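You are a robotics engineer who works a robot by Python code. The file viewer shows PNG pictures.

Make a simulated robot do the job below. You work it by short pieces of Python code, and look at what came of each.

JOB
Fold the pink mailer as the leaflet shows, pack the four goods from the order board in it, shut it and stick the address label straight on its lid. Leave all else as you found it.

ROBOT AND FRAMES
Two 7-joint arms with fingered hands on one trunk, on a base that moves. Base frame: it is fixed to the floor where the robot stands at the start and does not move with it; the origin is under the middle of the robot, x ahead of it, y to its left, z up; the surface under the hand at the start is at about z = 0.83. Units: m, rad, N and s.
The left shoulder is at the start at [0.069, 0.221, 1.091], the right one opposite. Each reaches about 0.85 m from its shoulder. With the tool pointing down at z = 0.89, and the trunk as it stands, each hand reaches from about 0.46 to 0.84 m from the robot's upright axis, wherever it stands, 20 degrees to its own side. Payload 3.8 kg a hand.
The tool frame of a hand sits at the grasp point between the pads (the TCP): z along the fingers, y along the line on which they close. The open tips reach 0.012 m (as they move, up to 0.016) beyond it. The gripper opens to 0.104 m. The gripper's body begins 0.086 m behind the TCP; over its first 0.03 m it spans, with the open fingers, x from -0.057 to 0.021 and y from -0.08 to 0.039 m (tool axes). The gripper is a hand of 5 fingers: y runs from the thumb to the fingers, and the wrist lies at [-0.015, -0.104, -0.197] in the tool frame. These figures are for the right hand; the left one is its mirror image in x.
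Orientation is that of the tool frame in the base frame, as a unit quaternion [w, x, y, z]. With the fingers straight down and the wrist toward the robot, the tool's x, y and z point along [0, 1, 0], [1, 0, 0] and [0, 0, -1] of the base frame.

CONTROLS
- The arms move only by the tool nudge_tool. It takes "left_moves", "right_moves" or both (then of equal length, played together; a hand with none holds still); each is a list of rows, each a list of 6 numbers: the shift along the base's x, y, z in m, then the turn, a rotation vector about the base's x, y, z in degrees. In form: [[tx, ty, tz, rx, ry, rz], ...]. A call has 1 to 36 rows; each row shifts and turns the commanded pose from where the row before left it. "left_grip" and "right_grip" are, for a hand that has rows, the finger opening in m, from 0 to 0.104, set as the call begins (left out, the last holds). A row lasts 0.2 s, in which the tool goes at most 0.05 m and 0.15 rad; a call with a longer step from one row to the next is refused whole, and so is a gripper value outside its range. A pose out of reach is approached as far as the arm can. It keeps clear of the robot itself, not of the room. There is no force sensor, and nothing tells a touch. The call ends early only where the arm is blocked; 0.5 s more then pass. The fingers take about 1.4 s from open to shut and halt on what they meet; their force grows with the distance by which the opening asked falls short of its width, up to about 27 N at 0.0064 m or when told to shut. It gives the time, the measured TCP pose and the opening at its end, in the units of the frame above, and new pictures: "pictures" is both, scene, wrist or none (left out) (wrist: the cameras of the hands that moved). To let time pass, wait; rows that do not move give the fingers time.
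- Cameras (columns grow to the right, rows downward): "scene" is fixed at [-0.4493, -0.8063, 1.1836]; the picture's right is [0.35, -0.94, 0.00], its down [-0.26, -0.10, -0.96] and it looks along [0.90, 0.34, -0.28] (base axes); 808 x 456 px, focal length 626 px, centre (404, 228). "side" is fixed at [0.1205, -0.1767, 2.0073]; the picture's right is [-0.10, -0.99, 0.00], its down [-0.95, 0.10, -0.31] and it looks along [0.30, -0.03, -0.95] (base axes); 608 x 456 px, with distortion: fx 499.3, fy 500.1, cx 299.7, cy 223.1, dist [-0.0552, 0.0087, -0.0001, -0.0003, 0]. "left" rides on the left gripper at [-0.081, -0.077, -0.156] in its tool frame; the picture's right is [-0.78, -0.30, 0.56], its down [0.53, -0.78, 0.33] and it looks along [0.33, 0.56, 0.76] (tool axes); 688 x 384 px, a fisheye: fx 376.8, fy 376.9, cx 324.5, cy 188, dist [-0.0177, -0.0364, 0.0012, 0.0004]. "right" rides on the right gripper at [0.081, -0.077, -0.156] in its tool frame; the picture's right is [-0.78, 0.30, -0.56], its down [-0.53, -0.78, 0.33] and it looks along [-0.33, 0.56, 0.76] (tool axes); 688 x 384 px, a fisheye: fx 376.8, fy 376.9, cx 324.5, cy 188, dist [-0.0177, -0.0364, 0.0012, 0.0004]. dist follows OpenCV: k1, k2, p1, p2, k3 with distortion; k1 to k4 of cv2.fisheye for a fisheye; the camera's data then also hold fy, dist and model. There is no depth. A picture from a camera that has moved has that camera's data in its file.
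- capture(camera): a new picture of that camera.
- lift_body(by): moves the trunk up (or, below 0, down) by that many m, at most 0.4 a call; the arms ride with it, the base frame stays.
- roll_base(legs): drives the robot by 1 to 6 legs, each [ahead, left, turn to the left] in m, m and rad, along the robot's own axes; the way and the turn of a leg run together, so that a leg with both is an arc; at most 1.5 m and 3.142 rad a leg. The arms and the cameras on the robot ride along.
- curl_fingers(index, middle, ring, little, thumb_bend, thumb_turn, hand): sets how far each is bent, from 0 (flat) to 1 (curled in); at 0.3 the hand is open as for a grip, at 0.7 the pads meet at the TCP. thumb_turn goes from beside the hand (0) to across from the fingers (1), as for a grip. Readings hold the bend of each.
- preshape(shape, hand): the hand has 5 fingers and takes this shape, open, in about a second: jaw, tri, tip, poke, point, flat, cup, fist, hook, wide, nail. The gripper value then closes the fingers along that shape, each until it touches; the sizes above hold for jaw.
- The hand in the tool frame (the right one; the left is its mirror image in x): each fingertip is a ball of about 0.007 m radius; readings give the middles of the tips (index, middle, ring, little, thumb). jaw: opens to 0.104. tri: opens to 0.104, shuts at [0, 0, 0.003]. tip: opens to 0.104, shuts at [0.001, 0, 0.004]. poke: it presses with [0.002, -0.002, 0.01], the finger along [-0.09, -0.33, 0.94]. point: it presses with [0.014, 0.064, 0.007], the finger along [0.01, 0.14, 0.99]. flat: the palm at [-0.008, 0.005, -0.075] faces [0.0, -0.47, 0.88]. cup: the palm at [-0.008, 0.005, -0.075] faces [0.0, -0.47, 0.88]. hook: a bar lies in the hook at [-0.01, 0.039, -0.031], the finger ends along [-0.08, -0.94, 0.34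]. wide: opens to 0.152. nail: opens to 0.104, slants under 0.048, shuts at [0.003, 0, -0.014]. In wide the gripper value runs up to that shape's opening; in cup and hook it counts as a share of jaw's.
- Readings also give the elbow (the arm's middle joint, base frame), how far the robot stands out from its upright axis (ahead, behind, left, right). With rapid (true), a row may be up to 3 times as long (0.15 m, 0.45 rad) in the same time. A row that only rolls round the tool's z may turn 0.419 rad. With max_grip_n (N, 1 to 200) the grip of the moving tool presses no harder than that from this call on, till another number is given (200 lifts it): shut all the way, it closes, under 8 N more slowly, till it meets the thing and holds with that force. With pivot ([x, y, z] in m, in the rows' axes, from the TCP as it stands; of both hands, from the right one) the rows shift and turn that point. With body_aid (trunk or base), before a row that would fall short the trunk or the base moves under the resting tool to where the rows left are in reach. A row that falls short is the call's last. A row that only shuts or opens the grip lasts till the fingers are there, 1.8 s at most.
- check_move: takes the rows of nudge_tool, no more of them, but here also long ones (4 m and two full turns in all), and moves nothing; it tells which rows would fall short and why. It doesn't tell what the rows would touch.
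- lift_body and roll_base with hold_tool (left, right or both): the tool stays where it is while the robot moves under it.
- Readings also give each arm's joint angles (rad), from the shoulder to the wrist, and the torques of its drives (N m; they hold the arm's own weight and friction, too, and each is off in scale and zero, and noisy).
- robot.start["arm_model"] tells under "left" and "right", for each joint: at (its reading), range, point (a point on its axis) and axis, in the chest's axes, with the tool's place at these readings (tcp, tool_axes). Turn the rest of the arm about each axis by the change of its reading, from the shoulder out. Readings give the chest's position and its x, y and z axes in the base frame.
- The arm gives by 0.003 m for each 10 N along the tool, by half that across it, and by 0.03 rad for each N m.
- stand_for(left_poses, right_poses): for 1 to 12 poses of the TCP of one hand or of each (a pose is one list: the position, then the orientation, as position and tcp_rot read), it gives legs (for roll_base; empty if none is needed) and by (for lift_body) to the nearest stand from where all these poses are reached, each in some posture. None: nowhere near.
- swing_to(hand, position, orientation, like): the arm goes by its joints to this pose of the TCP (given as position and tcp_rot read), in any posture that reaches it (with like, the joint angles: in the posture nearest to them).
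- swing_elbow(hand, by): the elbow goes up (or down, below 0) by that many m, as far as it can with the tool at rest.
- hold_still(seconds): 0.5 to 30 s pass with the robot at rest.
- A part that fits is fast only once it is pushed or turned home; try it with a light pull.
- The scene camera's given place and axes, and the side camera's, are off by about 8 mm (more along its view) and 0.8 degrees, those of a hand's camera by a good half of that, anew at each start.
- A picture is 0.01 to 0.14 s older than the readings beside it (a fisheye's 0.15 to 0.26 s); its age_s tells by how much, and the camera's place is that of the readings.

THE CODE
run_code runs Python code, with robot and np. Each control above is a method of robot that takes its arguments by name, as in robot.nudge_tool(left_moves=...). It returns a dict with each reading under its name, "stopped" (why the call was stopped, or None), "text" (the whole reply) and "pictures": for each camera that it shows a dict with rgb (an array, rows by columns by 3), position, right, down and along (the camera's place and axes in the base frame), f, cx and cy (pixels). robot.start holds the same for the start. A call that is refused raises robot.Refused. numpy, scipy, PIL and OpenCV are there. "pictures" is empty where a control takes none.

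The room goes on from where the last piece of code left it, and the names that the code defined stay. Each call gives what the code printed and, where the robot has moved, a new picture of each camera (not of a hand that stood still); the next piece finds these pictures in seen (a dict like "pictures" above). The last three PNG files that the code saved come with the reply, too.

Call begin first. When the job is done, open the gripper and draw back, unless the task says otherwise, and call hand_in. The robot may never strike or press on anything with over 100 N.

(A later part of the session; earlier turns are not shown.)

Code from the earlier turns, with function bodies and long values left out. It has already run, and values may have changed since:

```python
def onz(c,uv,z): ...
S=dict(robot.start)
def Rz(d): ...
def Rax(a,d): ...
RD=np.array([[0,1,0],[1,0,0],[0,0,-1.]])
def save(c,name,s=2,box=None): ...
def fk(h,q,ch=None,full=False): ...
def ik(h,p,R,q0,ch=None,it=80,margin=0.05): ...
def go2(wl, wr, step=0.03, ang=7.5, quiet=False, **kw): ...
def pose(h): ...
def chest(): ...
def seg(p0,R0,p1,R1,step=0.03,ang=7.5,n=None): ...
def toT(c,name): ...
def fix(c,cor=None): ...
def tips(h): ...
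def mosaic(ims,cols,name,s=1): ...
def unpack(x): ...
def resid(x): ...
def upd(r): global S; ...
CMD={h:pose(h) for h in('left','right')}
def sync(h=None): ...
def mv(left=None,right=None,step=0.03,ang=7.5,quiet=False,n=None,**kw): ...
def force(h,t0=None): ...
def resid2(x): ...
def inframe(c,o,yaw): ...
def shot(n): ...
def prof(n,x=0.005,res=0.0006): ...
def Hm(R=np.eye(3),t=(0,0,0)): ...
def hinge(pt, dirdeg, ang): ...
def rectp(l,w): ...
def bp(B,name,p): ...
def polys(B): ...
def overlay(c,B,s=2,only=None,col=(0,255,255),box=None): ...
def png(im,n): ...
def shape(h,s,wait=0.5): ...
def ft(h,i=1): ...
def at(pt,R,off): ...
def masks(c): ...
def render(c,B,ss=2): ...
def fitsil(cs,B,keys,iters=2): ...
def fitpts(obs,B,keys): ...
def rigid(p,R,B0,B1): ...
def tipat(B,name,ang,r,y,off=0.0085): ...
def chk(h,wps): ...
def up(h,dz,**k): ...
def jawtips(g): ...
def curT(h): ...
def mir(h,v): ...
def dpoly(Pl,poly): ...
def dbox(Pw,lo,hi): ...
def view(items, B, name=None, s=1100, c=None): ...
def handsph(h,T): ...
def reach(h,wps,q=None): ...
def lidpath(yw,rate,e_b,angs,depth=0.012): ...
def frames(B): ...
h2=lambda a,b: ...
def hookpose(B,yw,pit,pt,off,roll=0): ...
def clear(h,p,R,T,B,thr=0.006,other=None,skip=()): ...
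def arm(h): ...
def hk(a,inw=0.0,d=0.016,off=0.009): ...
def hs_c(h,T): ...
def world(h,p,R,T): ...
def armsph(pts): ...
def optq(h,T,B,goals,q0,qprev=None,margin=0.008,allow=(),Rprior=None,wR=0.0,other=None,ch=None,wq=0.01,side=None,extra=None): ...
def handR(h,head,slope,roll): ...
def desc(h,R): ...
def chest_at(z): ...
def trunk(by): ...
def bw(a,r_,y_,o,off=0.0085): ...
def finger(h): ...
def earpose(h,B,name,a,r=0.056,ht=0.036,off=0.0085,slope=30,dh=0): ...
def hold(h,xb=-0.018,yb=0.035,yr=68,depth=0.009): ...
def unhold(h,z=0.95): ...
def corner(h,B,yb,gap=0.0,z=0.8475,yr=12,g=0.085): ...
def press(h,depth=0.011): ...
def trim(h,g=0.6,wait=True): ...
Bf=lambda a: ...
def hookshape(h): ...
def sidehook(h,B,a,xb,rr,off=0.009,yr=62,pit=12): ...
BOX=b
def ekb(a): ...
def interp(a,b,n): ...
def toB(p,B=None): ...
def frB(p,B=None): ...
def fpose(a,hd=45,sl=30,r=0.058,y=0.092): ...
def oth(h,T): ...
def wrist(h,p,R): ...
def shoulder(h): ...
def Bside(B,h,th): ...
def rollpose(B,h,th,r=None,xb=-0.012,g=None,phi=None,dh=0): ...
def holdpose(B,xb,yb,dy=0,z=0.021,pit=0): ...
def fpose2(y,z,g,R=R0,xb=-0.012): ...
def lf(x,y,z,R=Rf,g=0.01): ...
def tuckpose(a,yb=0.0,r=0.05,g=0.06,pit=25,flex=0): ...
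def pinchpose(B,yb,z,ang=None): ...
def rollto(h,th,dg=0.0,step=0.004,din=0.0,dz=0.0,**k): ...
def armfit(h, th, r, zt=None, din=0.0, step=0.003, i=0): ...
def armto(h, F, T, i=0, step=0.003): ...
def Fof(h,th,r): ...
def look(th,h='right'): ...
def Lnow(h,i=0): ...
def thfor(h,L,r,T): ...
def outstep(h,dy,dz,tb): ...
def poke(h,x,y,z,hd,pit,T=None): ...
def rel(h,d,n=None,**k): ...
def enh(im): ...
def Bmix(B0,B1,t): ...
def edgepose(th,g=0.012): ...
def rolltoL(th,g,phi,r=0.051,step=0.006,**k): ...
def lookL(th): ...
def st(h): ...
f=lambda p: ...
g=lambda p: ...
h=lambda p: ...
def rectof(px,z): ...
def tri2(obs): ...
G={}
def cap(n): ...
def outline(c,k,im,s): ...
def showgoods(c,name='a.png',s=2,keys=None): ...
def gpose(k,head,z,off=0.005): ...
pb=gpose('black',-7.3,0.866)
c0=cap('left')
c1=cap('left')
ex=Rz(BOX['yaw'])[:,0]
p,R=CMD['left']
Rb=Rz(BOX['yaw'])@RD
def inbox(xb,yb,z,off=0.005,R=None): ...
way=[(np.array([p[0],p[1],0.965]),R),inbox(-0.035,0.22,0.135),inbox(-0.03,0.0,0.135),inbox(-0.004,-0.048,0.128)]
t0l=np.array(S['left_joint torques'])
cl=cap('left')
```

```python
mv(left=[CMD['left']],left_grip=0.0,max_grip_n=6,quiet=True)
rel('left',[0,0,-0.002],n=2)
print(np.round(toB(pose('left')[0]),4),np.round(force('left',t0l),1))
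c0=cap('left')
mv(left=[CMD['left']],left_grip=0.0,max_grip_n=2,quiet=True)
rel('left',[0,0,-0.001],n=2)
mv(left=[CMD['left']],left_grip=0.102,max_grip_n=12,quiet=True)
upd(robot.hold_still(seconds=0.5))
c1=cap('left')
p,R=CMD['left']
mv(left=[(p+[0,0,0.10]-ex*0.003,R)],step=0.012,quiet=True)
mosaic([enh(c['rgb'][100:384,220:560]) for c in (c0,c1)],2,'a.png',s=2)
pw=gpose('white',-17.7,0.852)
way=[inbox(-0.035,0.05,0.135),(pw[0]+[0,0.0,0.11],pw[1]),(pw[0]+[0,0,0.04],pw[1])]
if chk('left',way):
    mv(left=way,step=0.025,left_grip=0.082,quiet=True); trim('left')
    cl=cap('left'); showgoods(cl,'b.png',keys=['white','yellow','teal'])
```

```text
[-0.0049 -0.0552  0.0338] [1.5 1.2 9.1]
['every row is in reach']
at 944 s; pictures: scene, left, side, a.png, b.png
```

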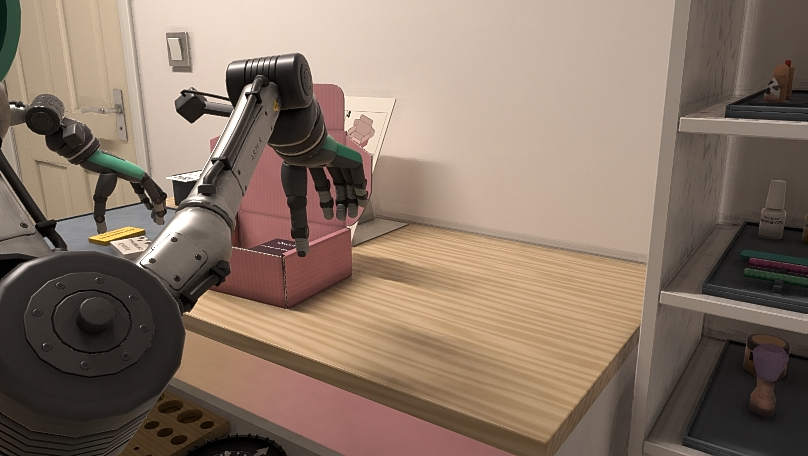

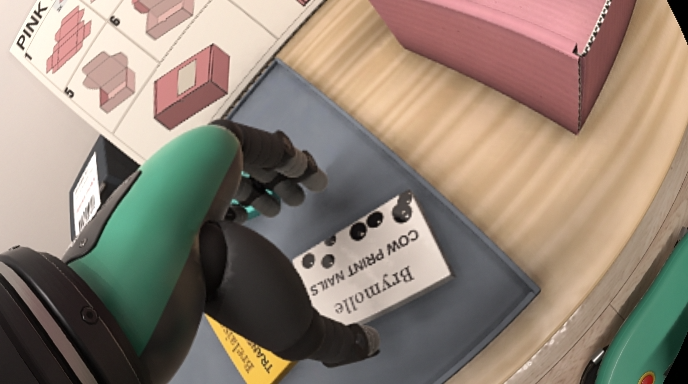

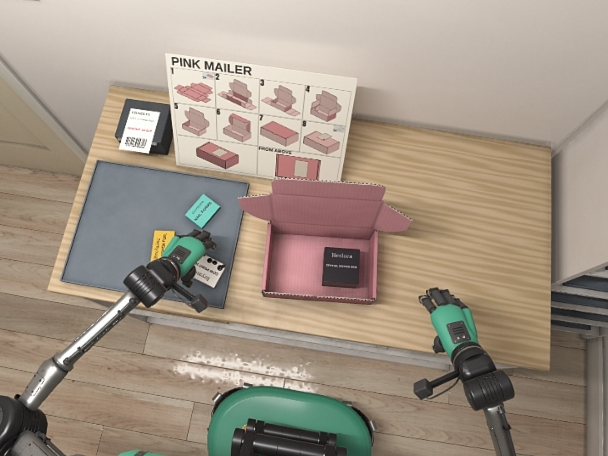

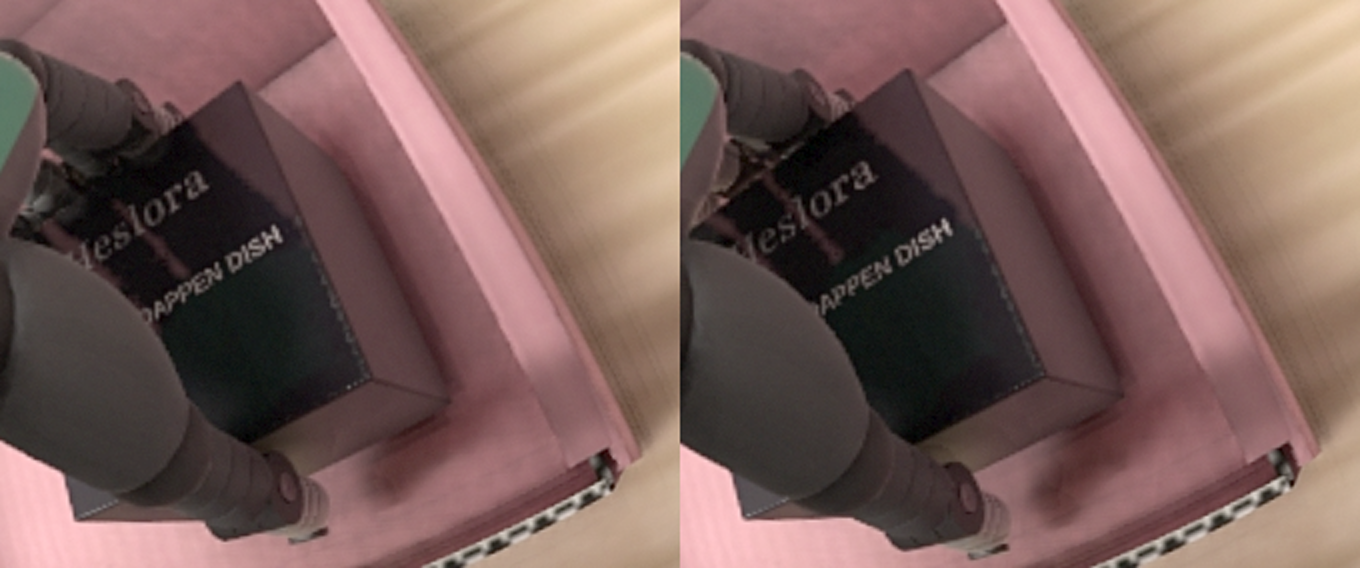

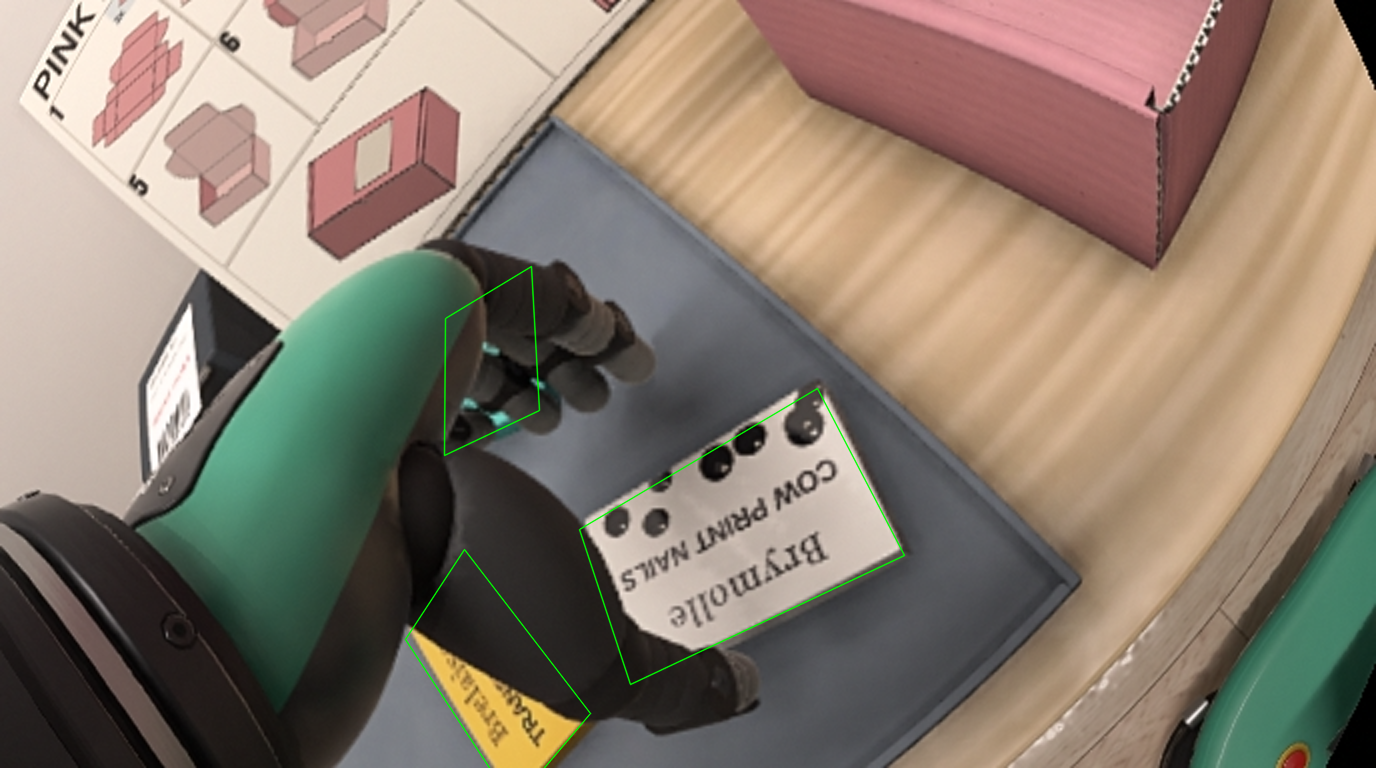

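```python
import inspect
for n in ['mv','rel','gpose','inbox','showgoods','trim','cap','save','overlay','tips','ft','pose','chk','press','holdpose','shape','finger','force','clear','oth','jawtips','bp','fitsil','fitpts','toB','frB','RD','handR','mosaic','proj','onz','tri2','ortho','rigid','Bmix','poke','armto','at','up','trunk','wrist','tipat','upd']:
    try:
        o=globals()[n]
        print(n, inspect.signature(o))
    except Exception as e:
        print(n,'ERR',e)
print(BOX); print(G); print(pw); print(CMD)
print(pose('left'), tips('left'))
```

```text
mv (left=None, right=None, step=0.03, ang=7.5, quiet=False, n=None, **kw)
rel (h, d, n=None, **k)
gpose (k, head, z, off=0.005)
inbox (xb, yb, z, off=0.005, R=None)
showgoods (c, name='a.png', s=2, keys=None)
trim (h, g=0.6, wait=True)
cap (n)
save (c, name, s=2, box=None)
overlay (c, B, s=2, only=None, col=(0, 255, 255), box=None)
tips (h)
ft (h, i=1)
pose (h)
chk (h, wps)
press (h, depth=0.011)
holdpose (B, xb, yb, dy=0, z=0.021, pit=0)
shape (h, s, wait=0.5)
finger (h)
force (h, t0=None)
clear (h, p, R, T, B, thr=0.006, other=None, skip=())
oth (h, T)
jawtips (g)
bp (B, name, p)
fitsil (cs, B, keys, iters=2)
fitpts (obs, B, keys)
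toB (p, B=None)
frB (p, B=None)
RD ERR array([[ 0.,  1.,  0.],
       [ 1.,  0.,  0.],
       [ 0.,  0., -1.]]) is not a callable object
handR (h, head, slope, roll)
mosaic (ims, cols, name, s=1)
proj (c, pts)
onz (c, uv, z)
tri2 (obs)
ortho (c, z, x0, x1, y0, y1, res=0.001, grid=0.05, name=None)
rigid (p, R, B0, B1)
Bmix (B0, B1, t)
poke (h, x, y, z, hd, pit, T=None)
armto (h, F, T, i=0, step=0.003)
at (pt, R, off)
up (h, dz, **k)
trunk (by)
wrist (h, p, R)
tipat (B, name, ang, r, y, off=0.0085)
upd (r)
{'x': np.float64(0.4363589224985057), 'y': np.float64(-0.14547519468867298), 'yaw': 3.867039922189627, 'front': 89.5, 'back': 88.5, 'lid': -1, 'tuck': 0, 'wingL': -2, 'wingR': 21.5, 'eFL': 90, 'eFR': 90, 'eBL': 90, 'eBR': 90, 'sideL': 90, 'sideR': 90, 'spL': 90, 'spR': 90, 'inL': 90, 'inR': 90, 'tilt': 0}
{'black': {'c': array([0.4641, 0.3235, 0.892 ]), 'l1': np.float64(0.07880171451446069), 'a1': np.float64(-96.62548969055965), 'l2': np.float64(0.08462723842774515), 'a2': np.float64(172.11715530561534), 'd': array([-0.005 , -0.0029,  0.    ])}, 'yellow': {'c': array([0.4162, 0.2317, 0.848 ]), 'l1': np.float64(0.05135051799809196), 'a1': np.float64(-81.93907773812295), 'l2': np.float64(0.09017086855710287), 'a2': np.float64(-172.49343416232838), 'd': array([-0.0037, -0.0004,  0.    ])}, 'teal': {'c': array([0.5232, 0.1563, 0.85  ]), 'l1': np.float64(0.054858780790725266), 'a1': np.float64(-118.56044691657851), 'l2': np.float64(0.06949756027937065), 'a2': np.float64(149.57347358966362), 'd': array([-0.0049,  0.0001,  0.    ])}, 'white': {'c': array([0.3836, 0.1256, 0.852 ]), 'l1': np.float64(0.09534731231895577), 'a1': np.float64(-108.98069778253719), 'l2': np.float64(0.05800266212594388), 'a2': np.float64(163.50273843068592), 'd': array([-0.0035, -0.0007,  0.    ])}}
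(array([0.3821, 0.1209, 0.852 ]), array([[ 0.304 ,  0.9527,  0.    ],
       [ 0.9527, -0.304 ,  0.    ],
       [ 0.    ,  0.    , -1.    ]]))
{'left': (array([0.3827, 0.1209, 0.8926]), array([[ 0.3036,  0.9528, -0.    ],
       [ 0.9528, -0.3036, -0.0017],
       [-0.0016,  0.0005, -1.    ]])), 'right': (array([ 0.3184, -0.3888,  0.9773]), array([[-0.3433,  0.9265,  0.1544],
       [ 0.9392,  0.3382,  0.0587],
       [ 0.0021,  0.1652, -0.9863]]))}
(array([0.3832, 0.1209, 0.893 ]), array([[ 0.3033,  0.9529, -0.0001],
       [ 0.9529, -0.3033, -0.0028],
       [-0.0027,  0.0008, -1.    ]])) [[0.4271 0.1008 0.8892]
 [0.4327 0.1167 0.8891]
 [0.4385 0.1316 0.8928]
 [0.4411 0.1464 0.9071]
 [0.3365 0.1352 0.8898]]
at 944 s; pictures: none, as the robot has not moved
```

```python
cs=cap('side'); cl=cap('left'); cc=cap('scene')
save(cs,'a.png',2); save(cl,'b.png',2); save(cc,'c.png',2)
```

```text
at 944 s; pictures: a.png, b.png, c.png
```

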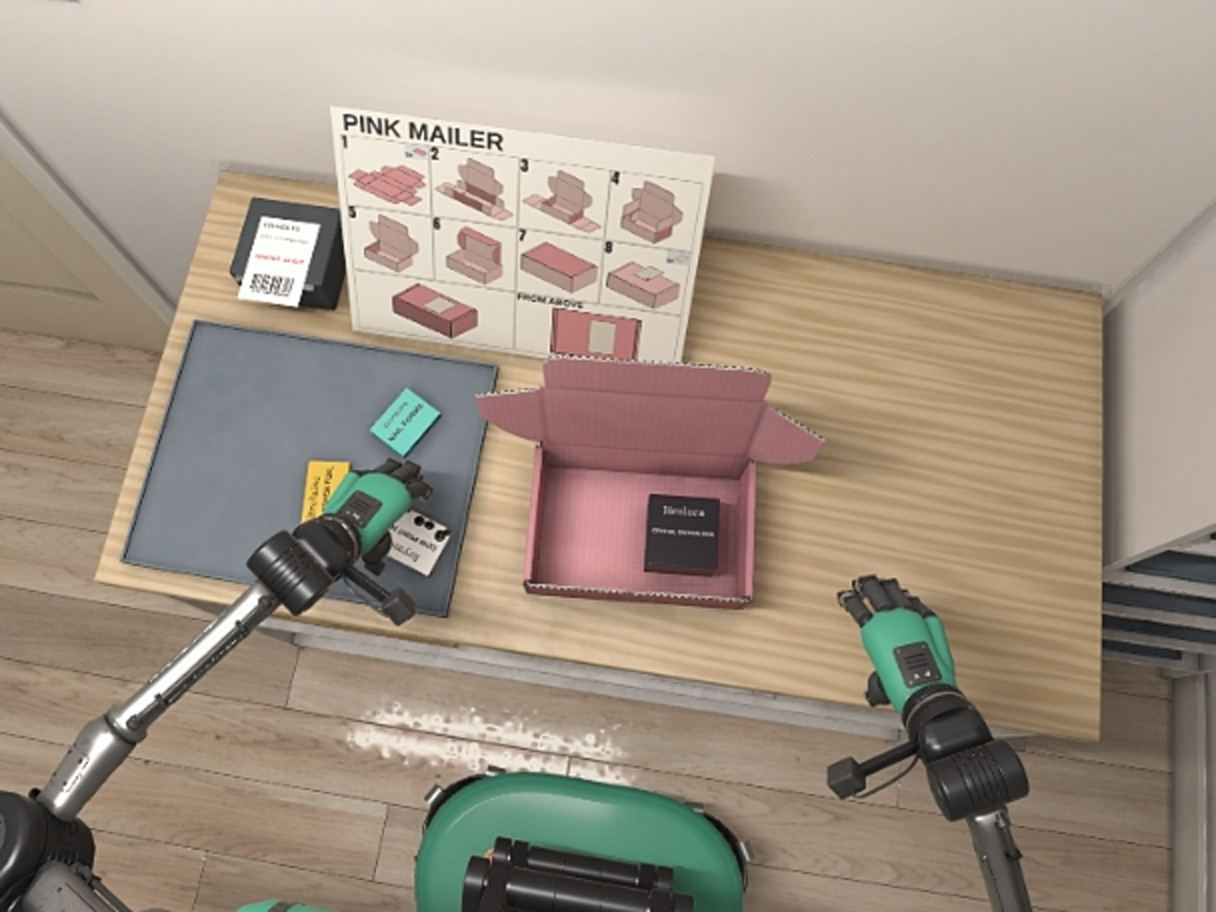

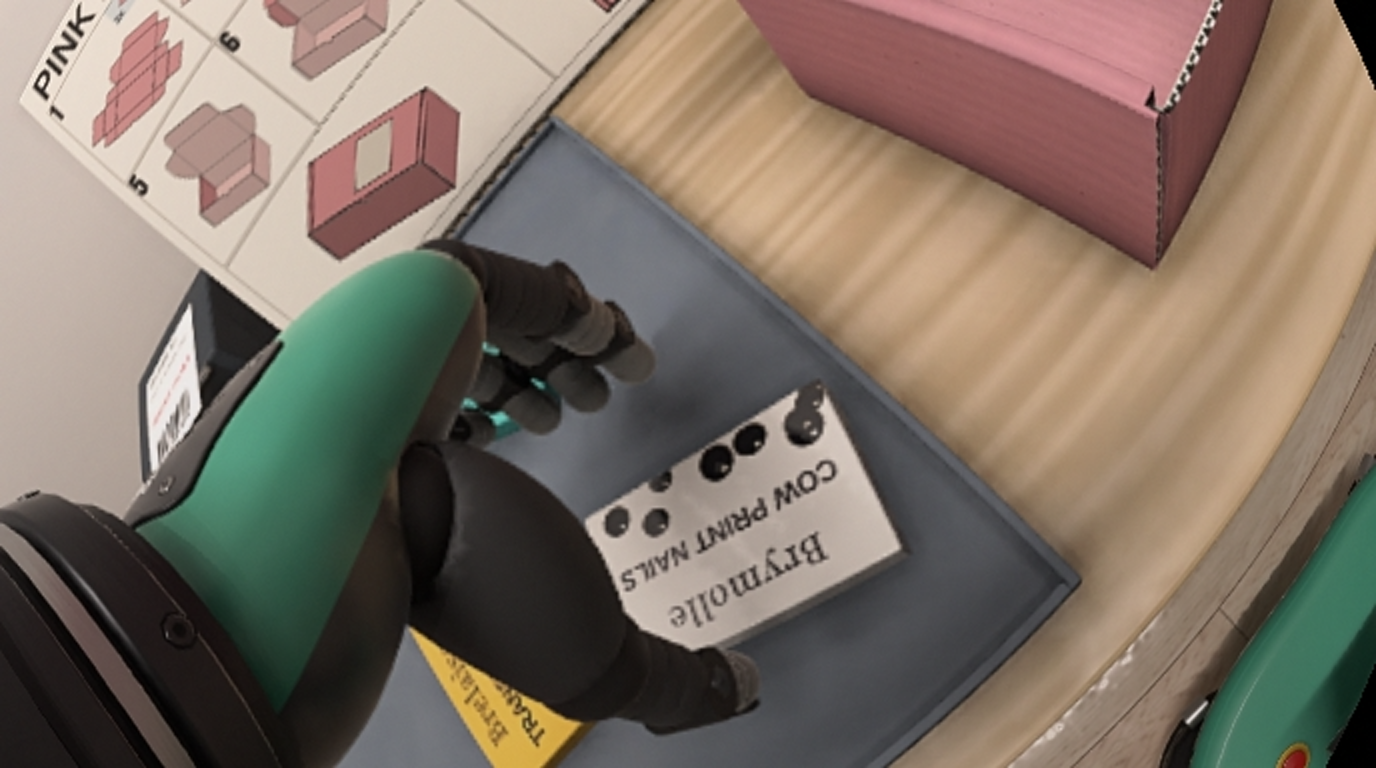

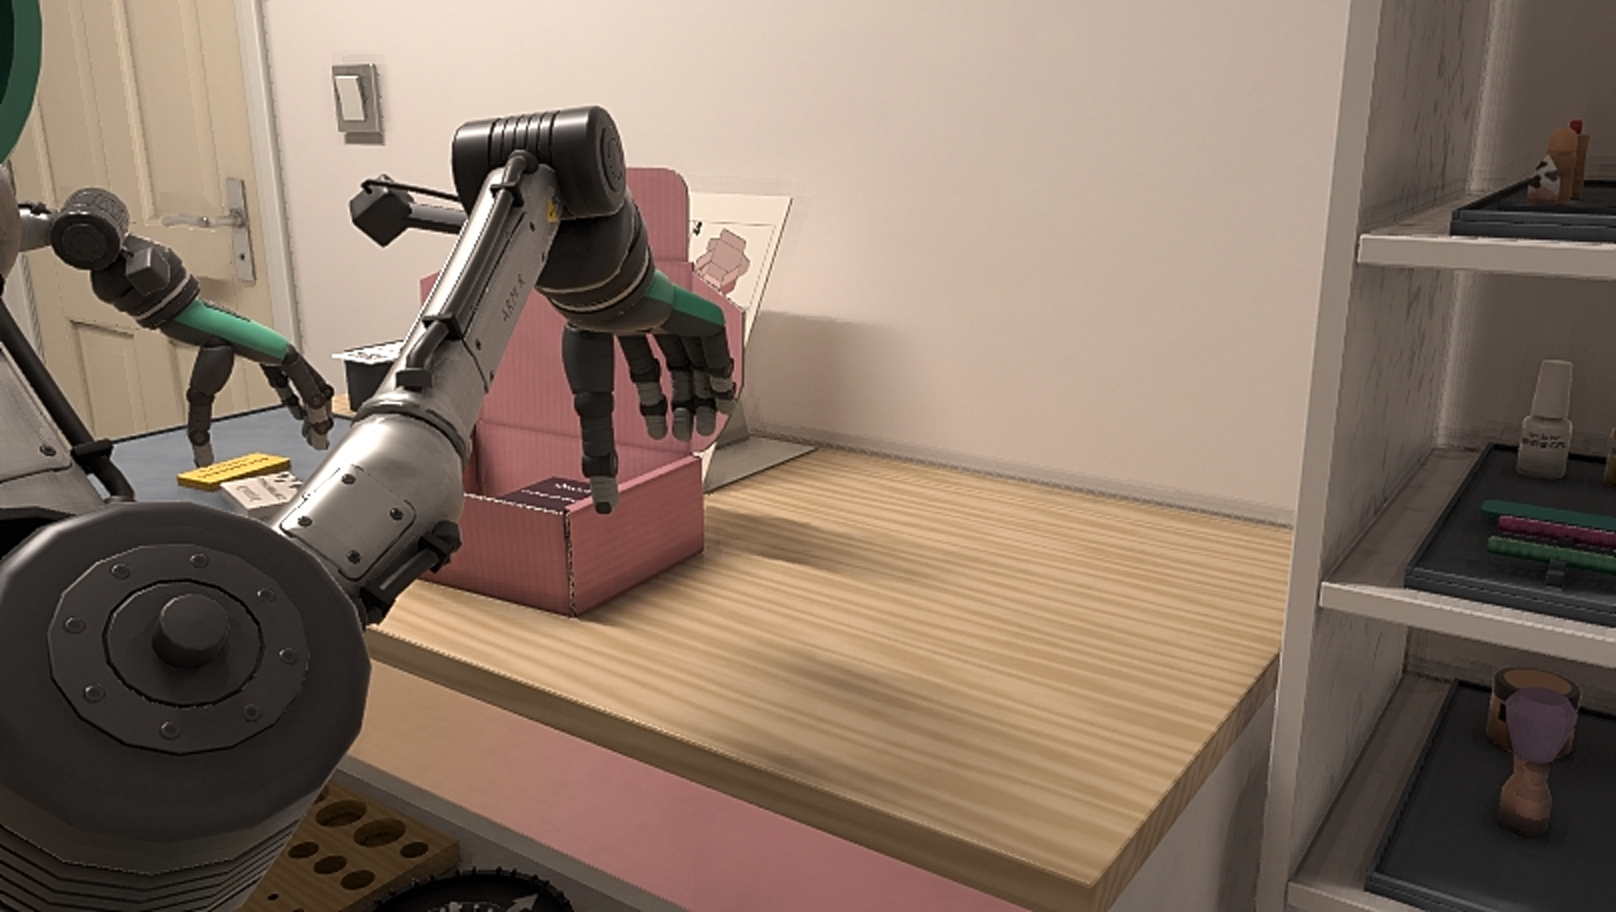

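```python
p0,R0=CMD['left']
mv(left=[(p0+[0,0,-0.03],None)],step=0.01,quiet=True); trim('left',0.4)
t0=force('left')
for dz in [-0.005,-0.003,-0.002,-0.0015]:
    rel('left',[0,0,dz]); print(pose('left')[0],tips('left')[:,2],force('left',t0).round(1))
cl=cap('left'); save(cl,'b.png',2)
```

```text
[0.3828 0.1224 0.8574] [0.8535 0.8535 0.8572 0.8716 0.8542] [-0.5  1.   1.2]
[0.3817 0.1216 0.8544] [0.8506 0.8505 0.8542 0.8685 0.8512] [-0.5  1.1  1.1]
[0.3832 0.1212 0.8527] [0.8489 0.8488 0.8525 0.8668 0.8495] [-0.5  0.3  0.5]
[0.3831 0.1215 0.8507] [0.8469 0.8468 0.8505 0.8648 0.8475] [-1.5  1.2  2.7]
at 948 s; pictures: scene, left, side, b.png
```

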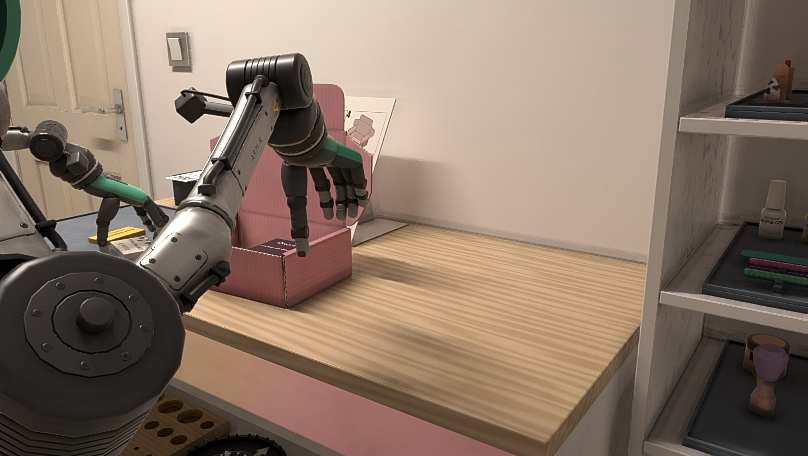

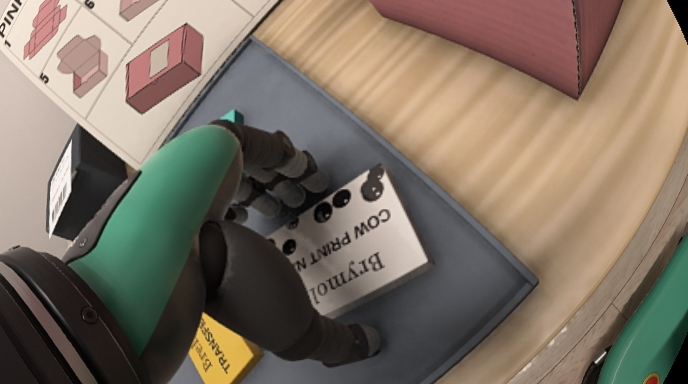

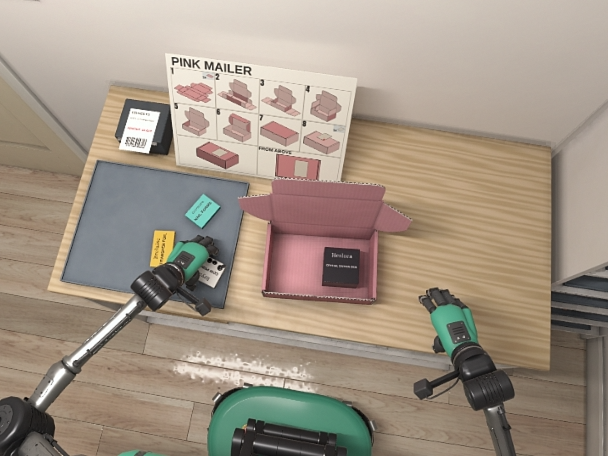

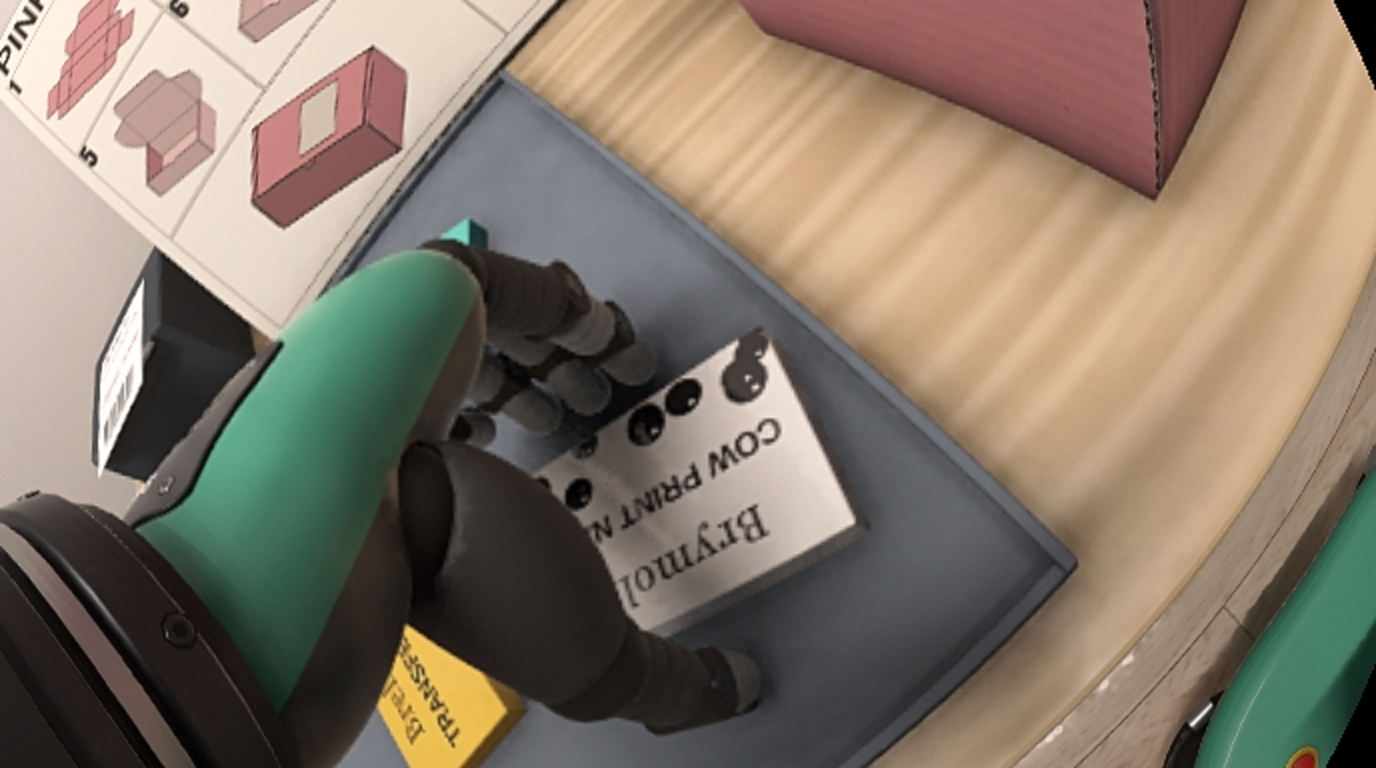

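```python
rel('left',[0,0,-0.001]); print(pose('left')[0],tips('left')[:,2],force('left',t0).round(1))
r=upd(robot.nudge_tool(left_moves=[[0]*6]*4,left_grip=0.066,max_grip_n=9)); print(S['left_finger_gap'],tips('left')[:,2],force('left',t0).round(1))
r=upd(robot.nudge_tool(left_moves=[[0]*6]*8,left_grip=0.0,max_grip_n=9)); print(S['left_finger_gap'],tips('left'),force('left',t0).round(1),S['left_bend'])
cl=cap('left'); save(cl,'b.png',2)
```

```text
[0.3823 0.1216 0.8492] [0.8454 0.8454 0.8491 0.8634 0.8459] [ 3.8 -1.2 -0.7]
0.0665 [0.8446 0.8462 0.8498 0.8611 0.8462] [-0.4 -0.1  1.5]
0.0534 [[0.4125 0.1058 0.8452]
 [0.4178 0.1224 0.8459]
 [0.4216 0.1382 0.8495]
 [0.4245 0.153  0.8612]
 [0.3483 0.1322 0.8471]] [ 2.7 -1.  -0.2] [0.5, 0.5, 0.5, 0.54, 0.49, 1.0]
at 952 s; pictures: scene, left, side, b.png
```

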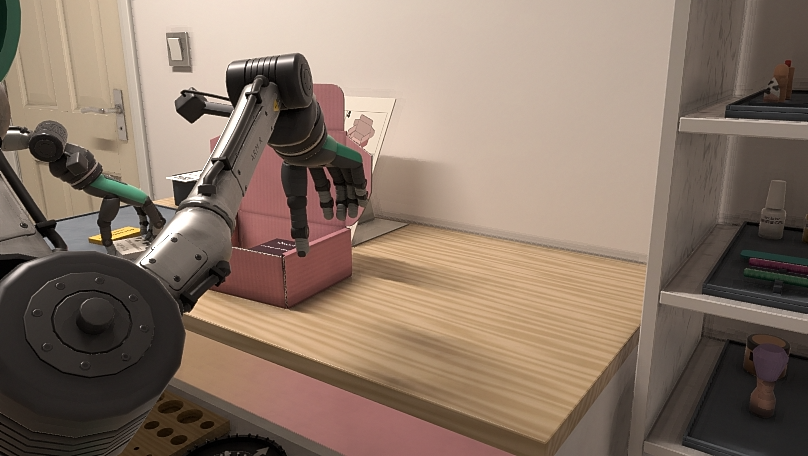

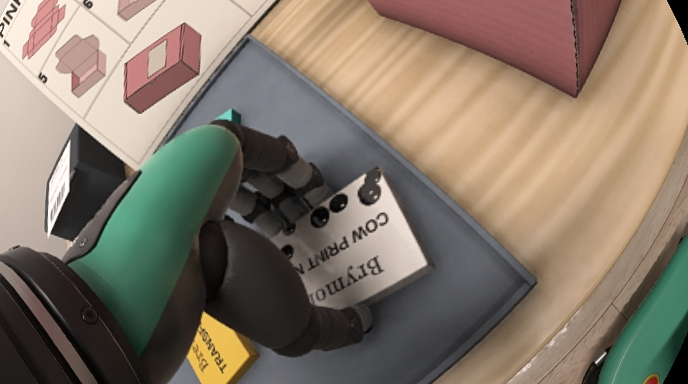

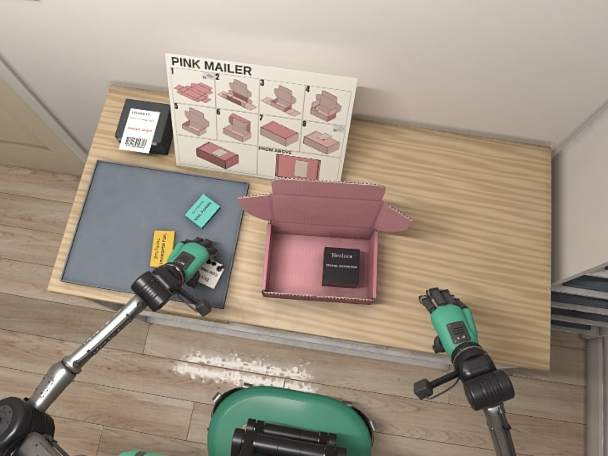

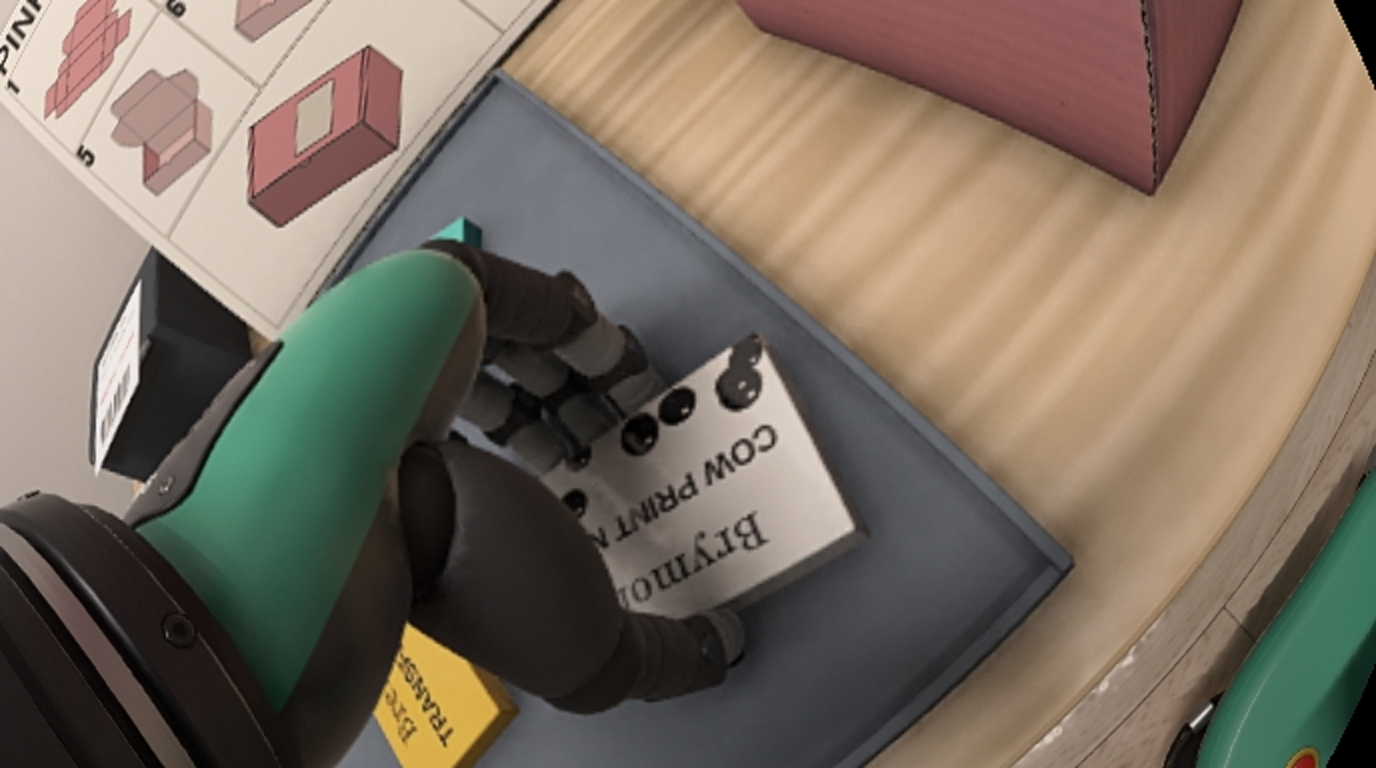

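```python
rel('left',[0,0,0.012]); print(S['left_finger_gap'])
rel('left',[0,0,0.02]); print(S['left_finger_gap'])
cl=cap('left'); save(cl,'b.png',2)
cc=cap('scene'); save(cc,'c.png',5,(60,160,220,280))
print(Rb, toB(pose('left')[0]))
```

```text
0.0537
0.0537
[[-0.0674  0.9977  0.    ]
 [ 0.9977  0.0674  0.    ]
 [ 0.      0.     -1.    ]] [-0.0338  0.269   0.0513]
at 955 s; pictures: scene, left, side, b.png, c.png
```

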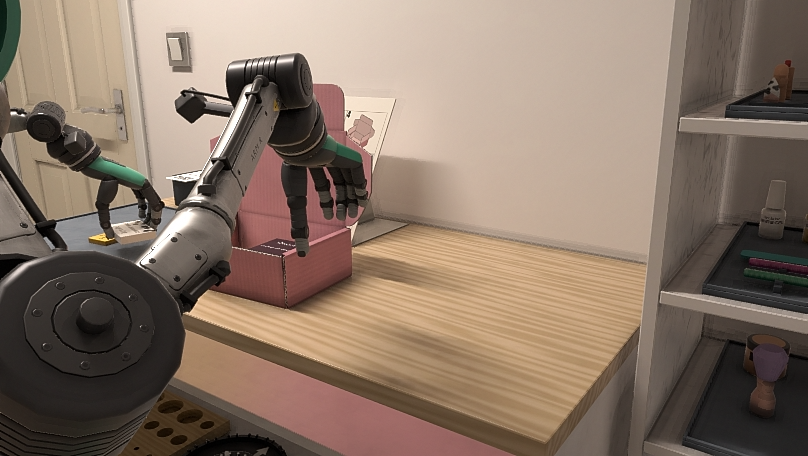

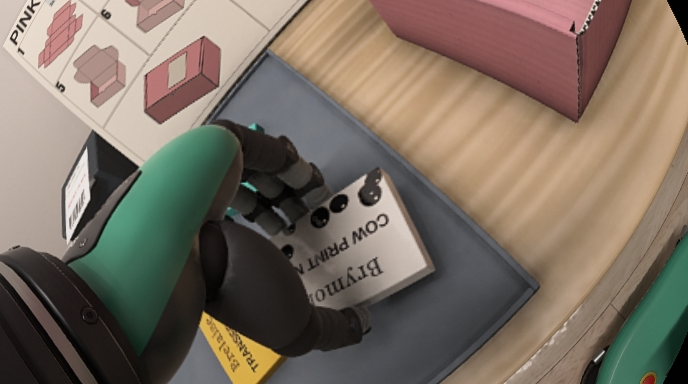

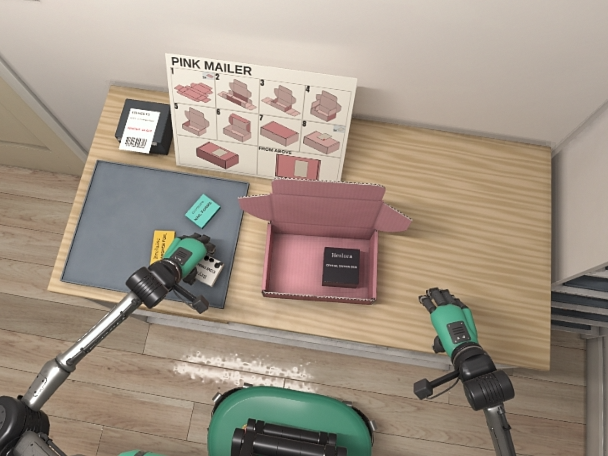

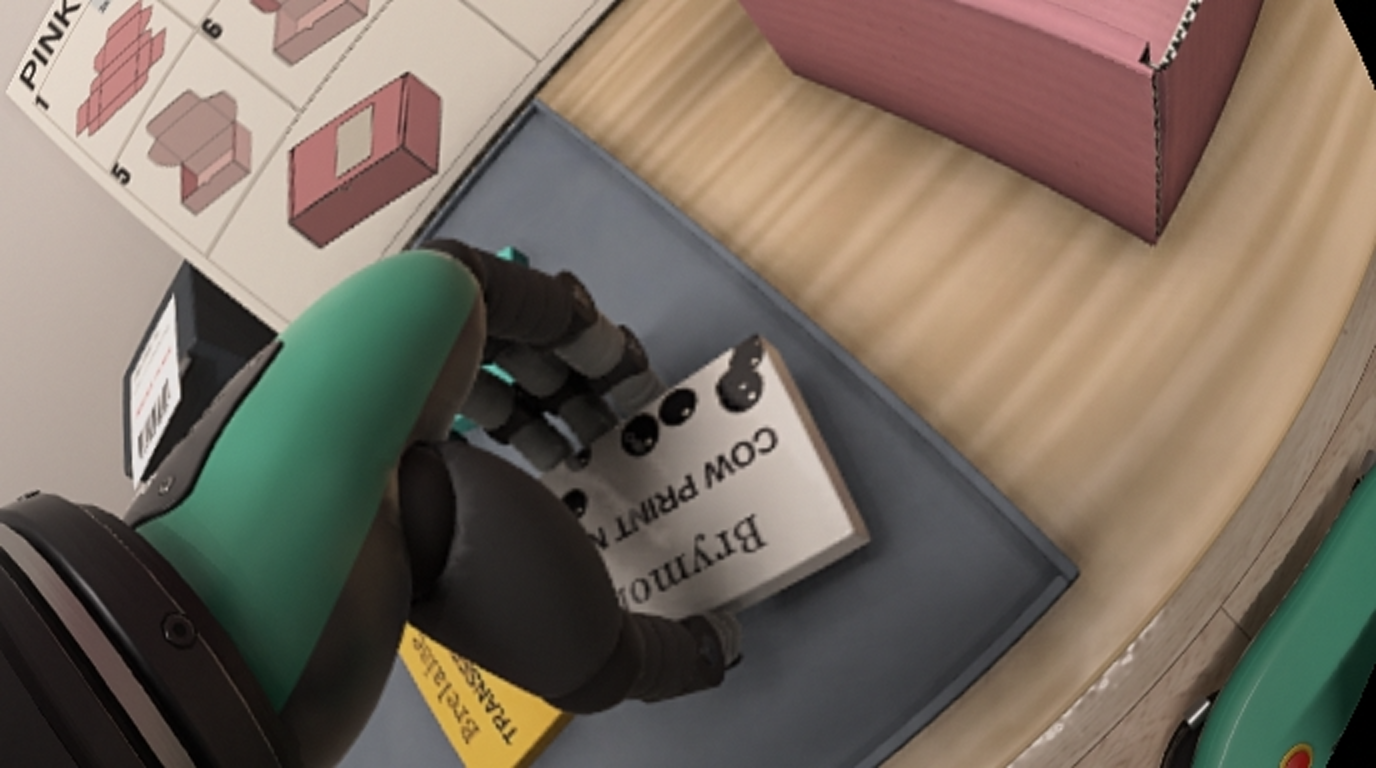

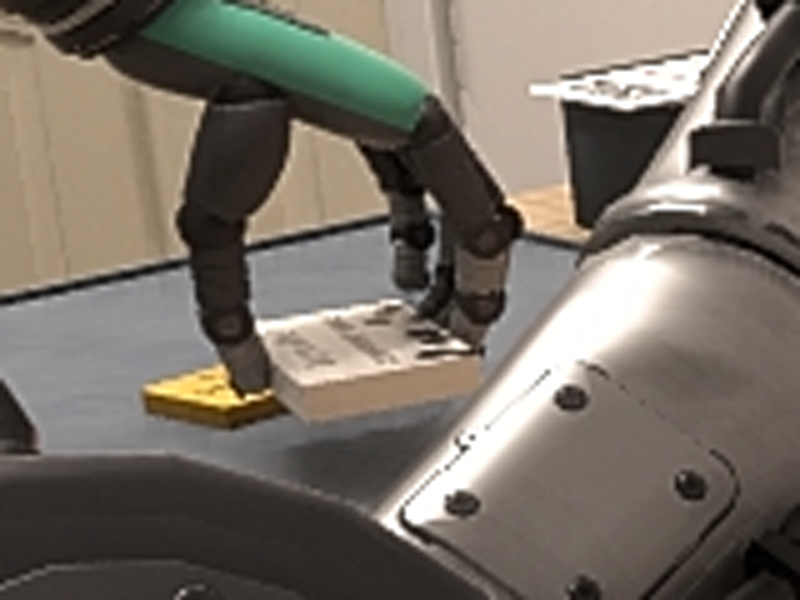

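```python
p,R=pose('left')
for uv in [(756/2,336/2),(858/2,533/2)]:
    q=np.ravel(onz(cl,uv,p[2]+0.001)); print(q, R.T@(q-p))
pa=frB([-0.034,0.269,0.135]); 
w1=(frB([-0.034,0.269,0.135]),R)
w2=(frB([-0.03,0.15,0.135]),Rb)
w3=(frB([-0.02,0.045,0.135]),Rb)
T=jawtips(0.054)
for w in (w1,w2,w3,(frB([0.005,0.045,0.022]),Rb)): print(clear('left',w[0],w[1],T,BOX,thr=0.012))
chk('left',[w1,w2,w3])
```

```text
[0.3965 0.0731 0.8823] [-0.0417  0.0258 -0.001 ]
[0.34   0.0895 0.8823] [-0.0431 -0.0329 -0.001 ]
{}
{}
{}
{'index_tip/floor': 8, 'middle_tip/floor': 8, 'ring_tip/floor': 12, 'thumb_tip/floor': 10, 'middle/back': 7, 'middle/lid': 11, 'index_tip/table': 11, 'middle_tip/table': 11}
['every row is in reach']
at 955 s; pictures: scene, side
```

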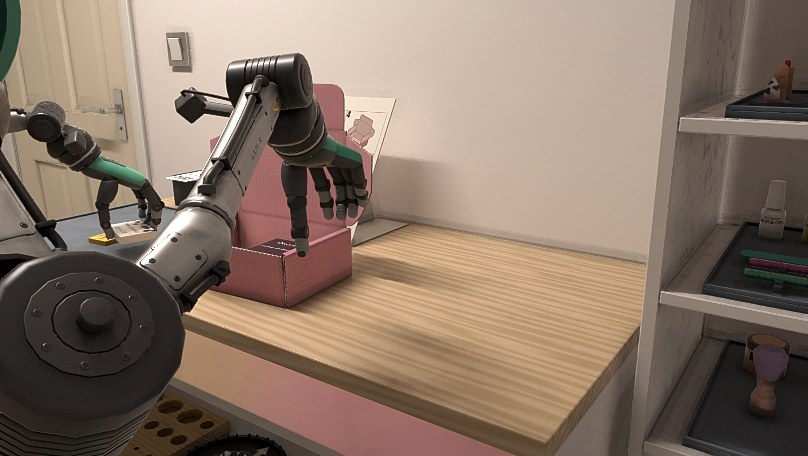

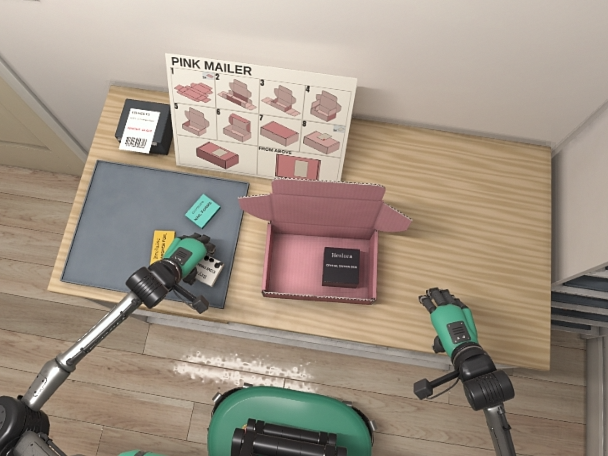

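```python
w3=(frB([-0.01,0.042,0.125]),Rb)
mv(left=[w1,w2,w3],step=0.02,ang=4); trim('left',0.5)
cl=cap('left'); png(overlay(cl,BOX,2),'b.png'); print(S['left_finger_gap'])
```

```text
left [ 0.4226 -0.1036  0.955 ] err mm [-0.9  0.6 -0. ] ang 0.38 gap 0.0538
0.0538
at 959 s; pictures: scene, left, side, b.png
```

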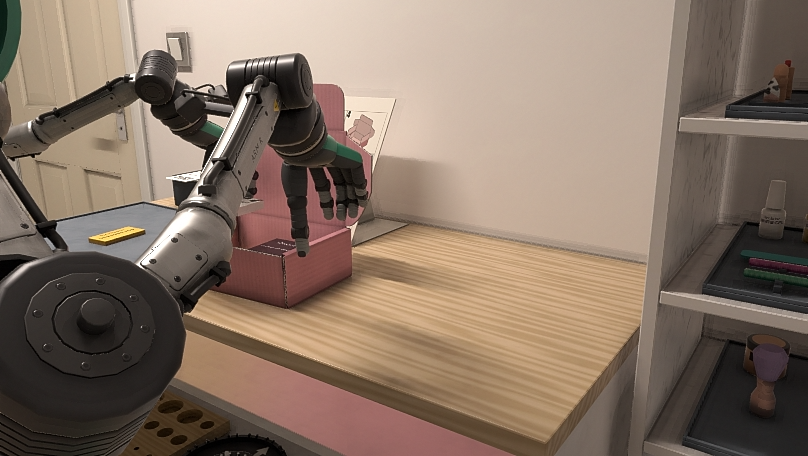

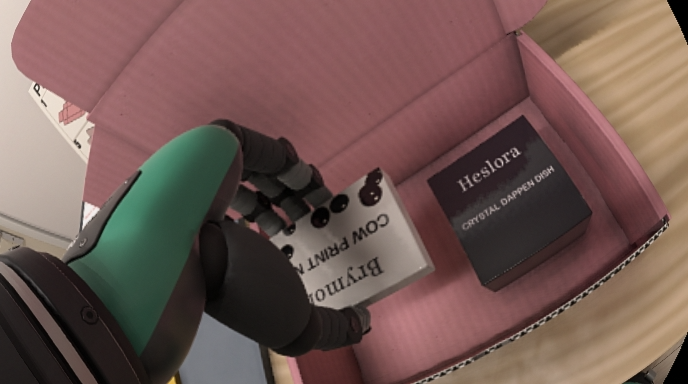

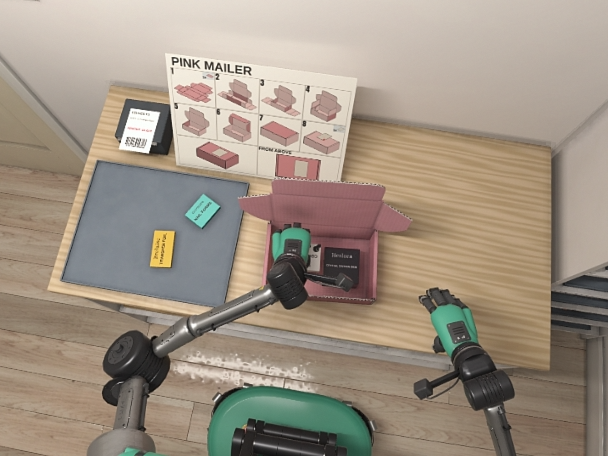

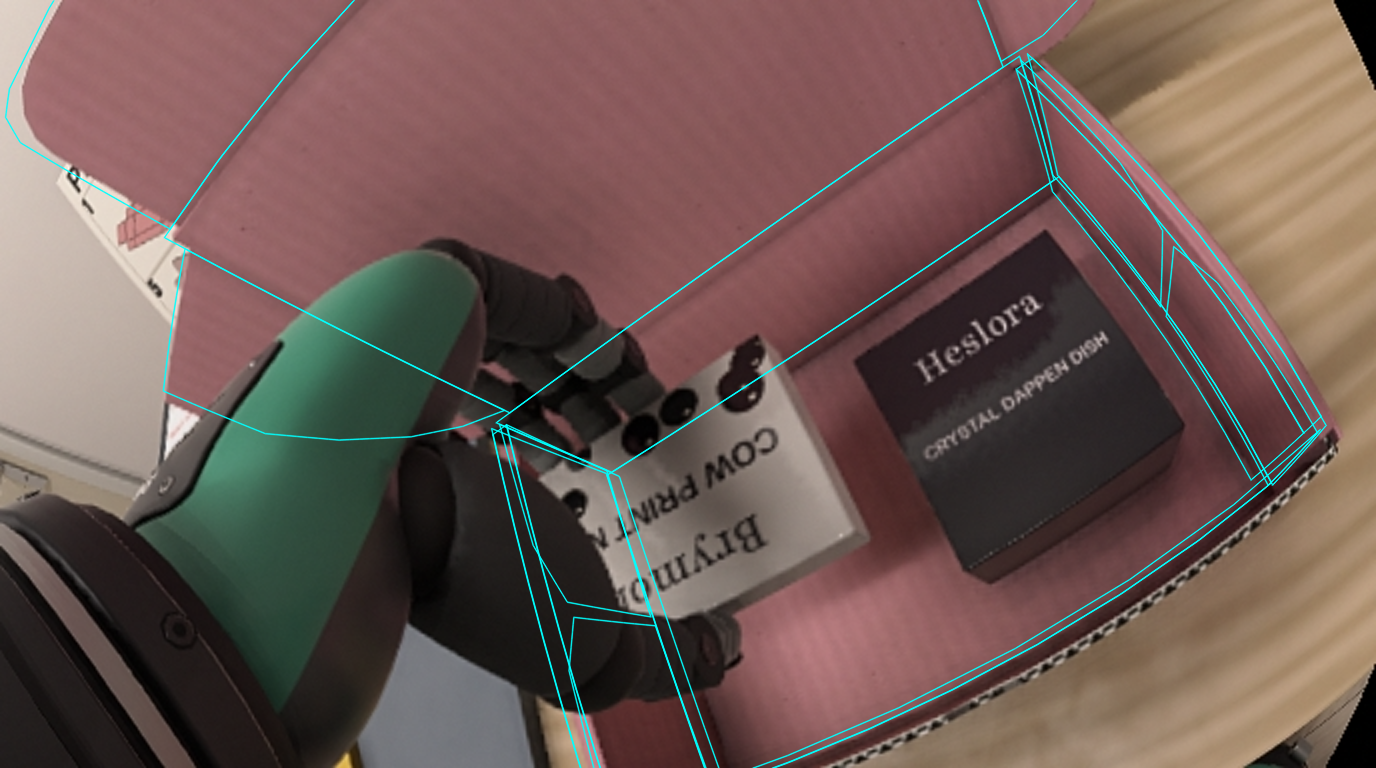

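```python
for uv in [(857/2,358/2),(968/2,570/2),(1044/2,232/2),(1183/2,425/2)]:
    print(toB(np.ravel(onz(cl,uv,0.886))))
for uv in [(1335/2,437/2),(1020/2,652/2),(845/2,762/2)]:
    print('front top',toB(np.ravel(onz(cl,uv,0.83+0.081))))
mv(left=[(frB([-0.006,0.041,0.06]),Rb)],step=0.015); trim('left',0.5)
cl=cap('left'); save(cl,'b.png'); print(S['left_finger_gap'])
```

```text
[ 0.0315 -0.0122  0.056 ]
[-0.0503 -0.0123  0.056 ]
[ 0.0317 -0.0911  0.056 ]
[-0.0491 -0.0925  0.056 ]
front top [-0.0849 -0.1268  0.081 ]
front top [-0.0815 -0.0185  0.081 ]
front top [-0.0883  0.0374  0.081 ]
left [ 0.429  -0.1027  0.8897] err mm [ 1.4  2.3 -0.3] ang 0.38 gap 0.0538
0.0538
at 961 s; pictures: scene, left, side, b.png
```

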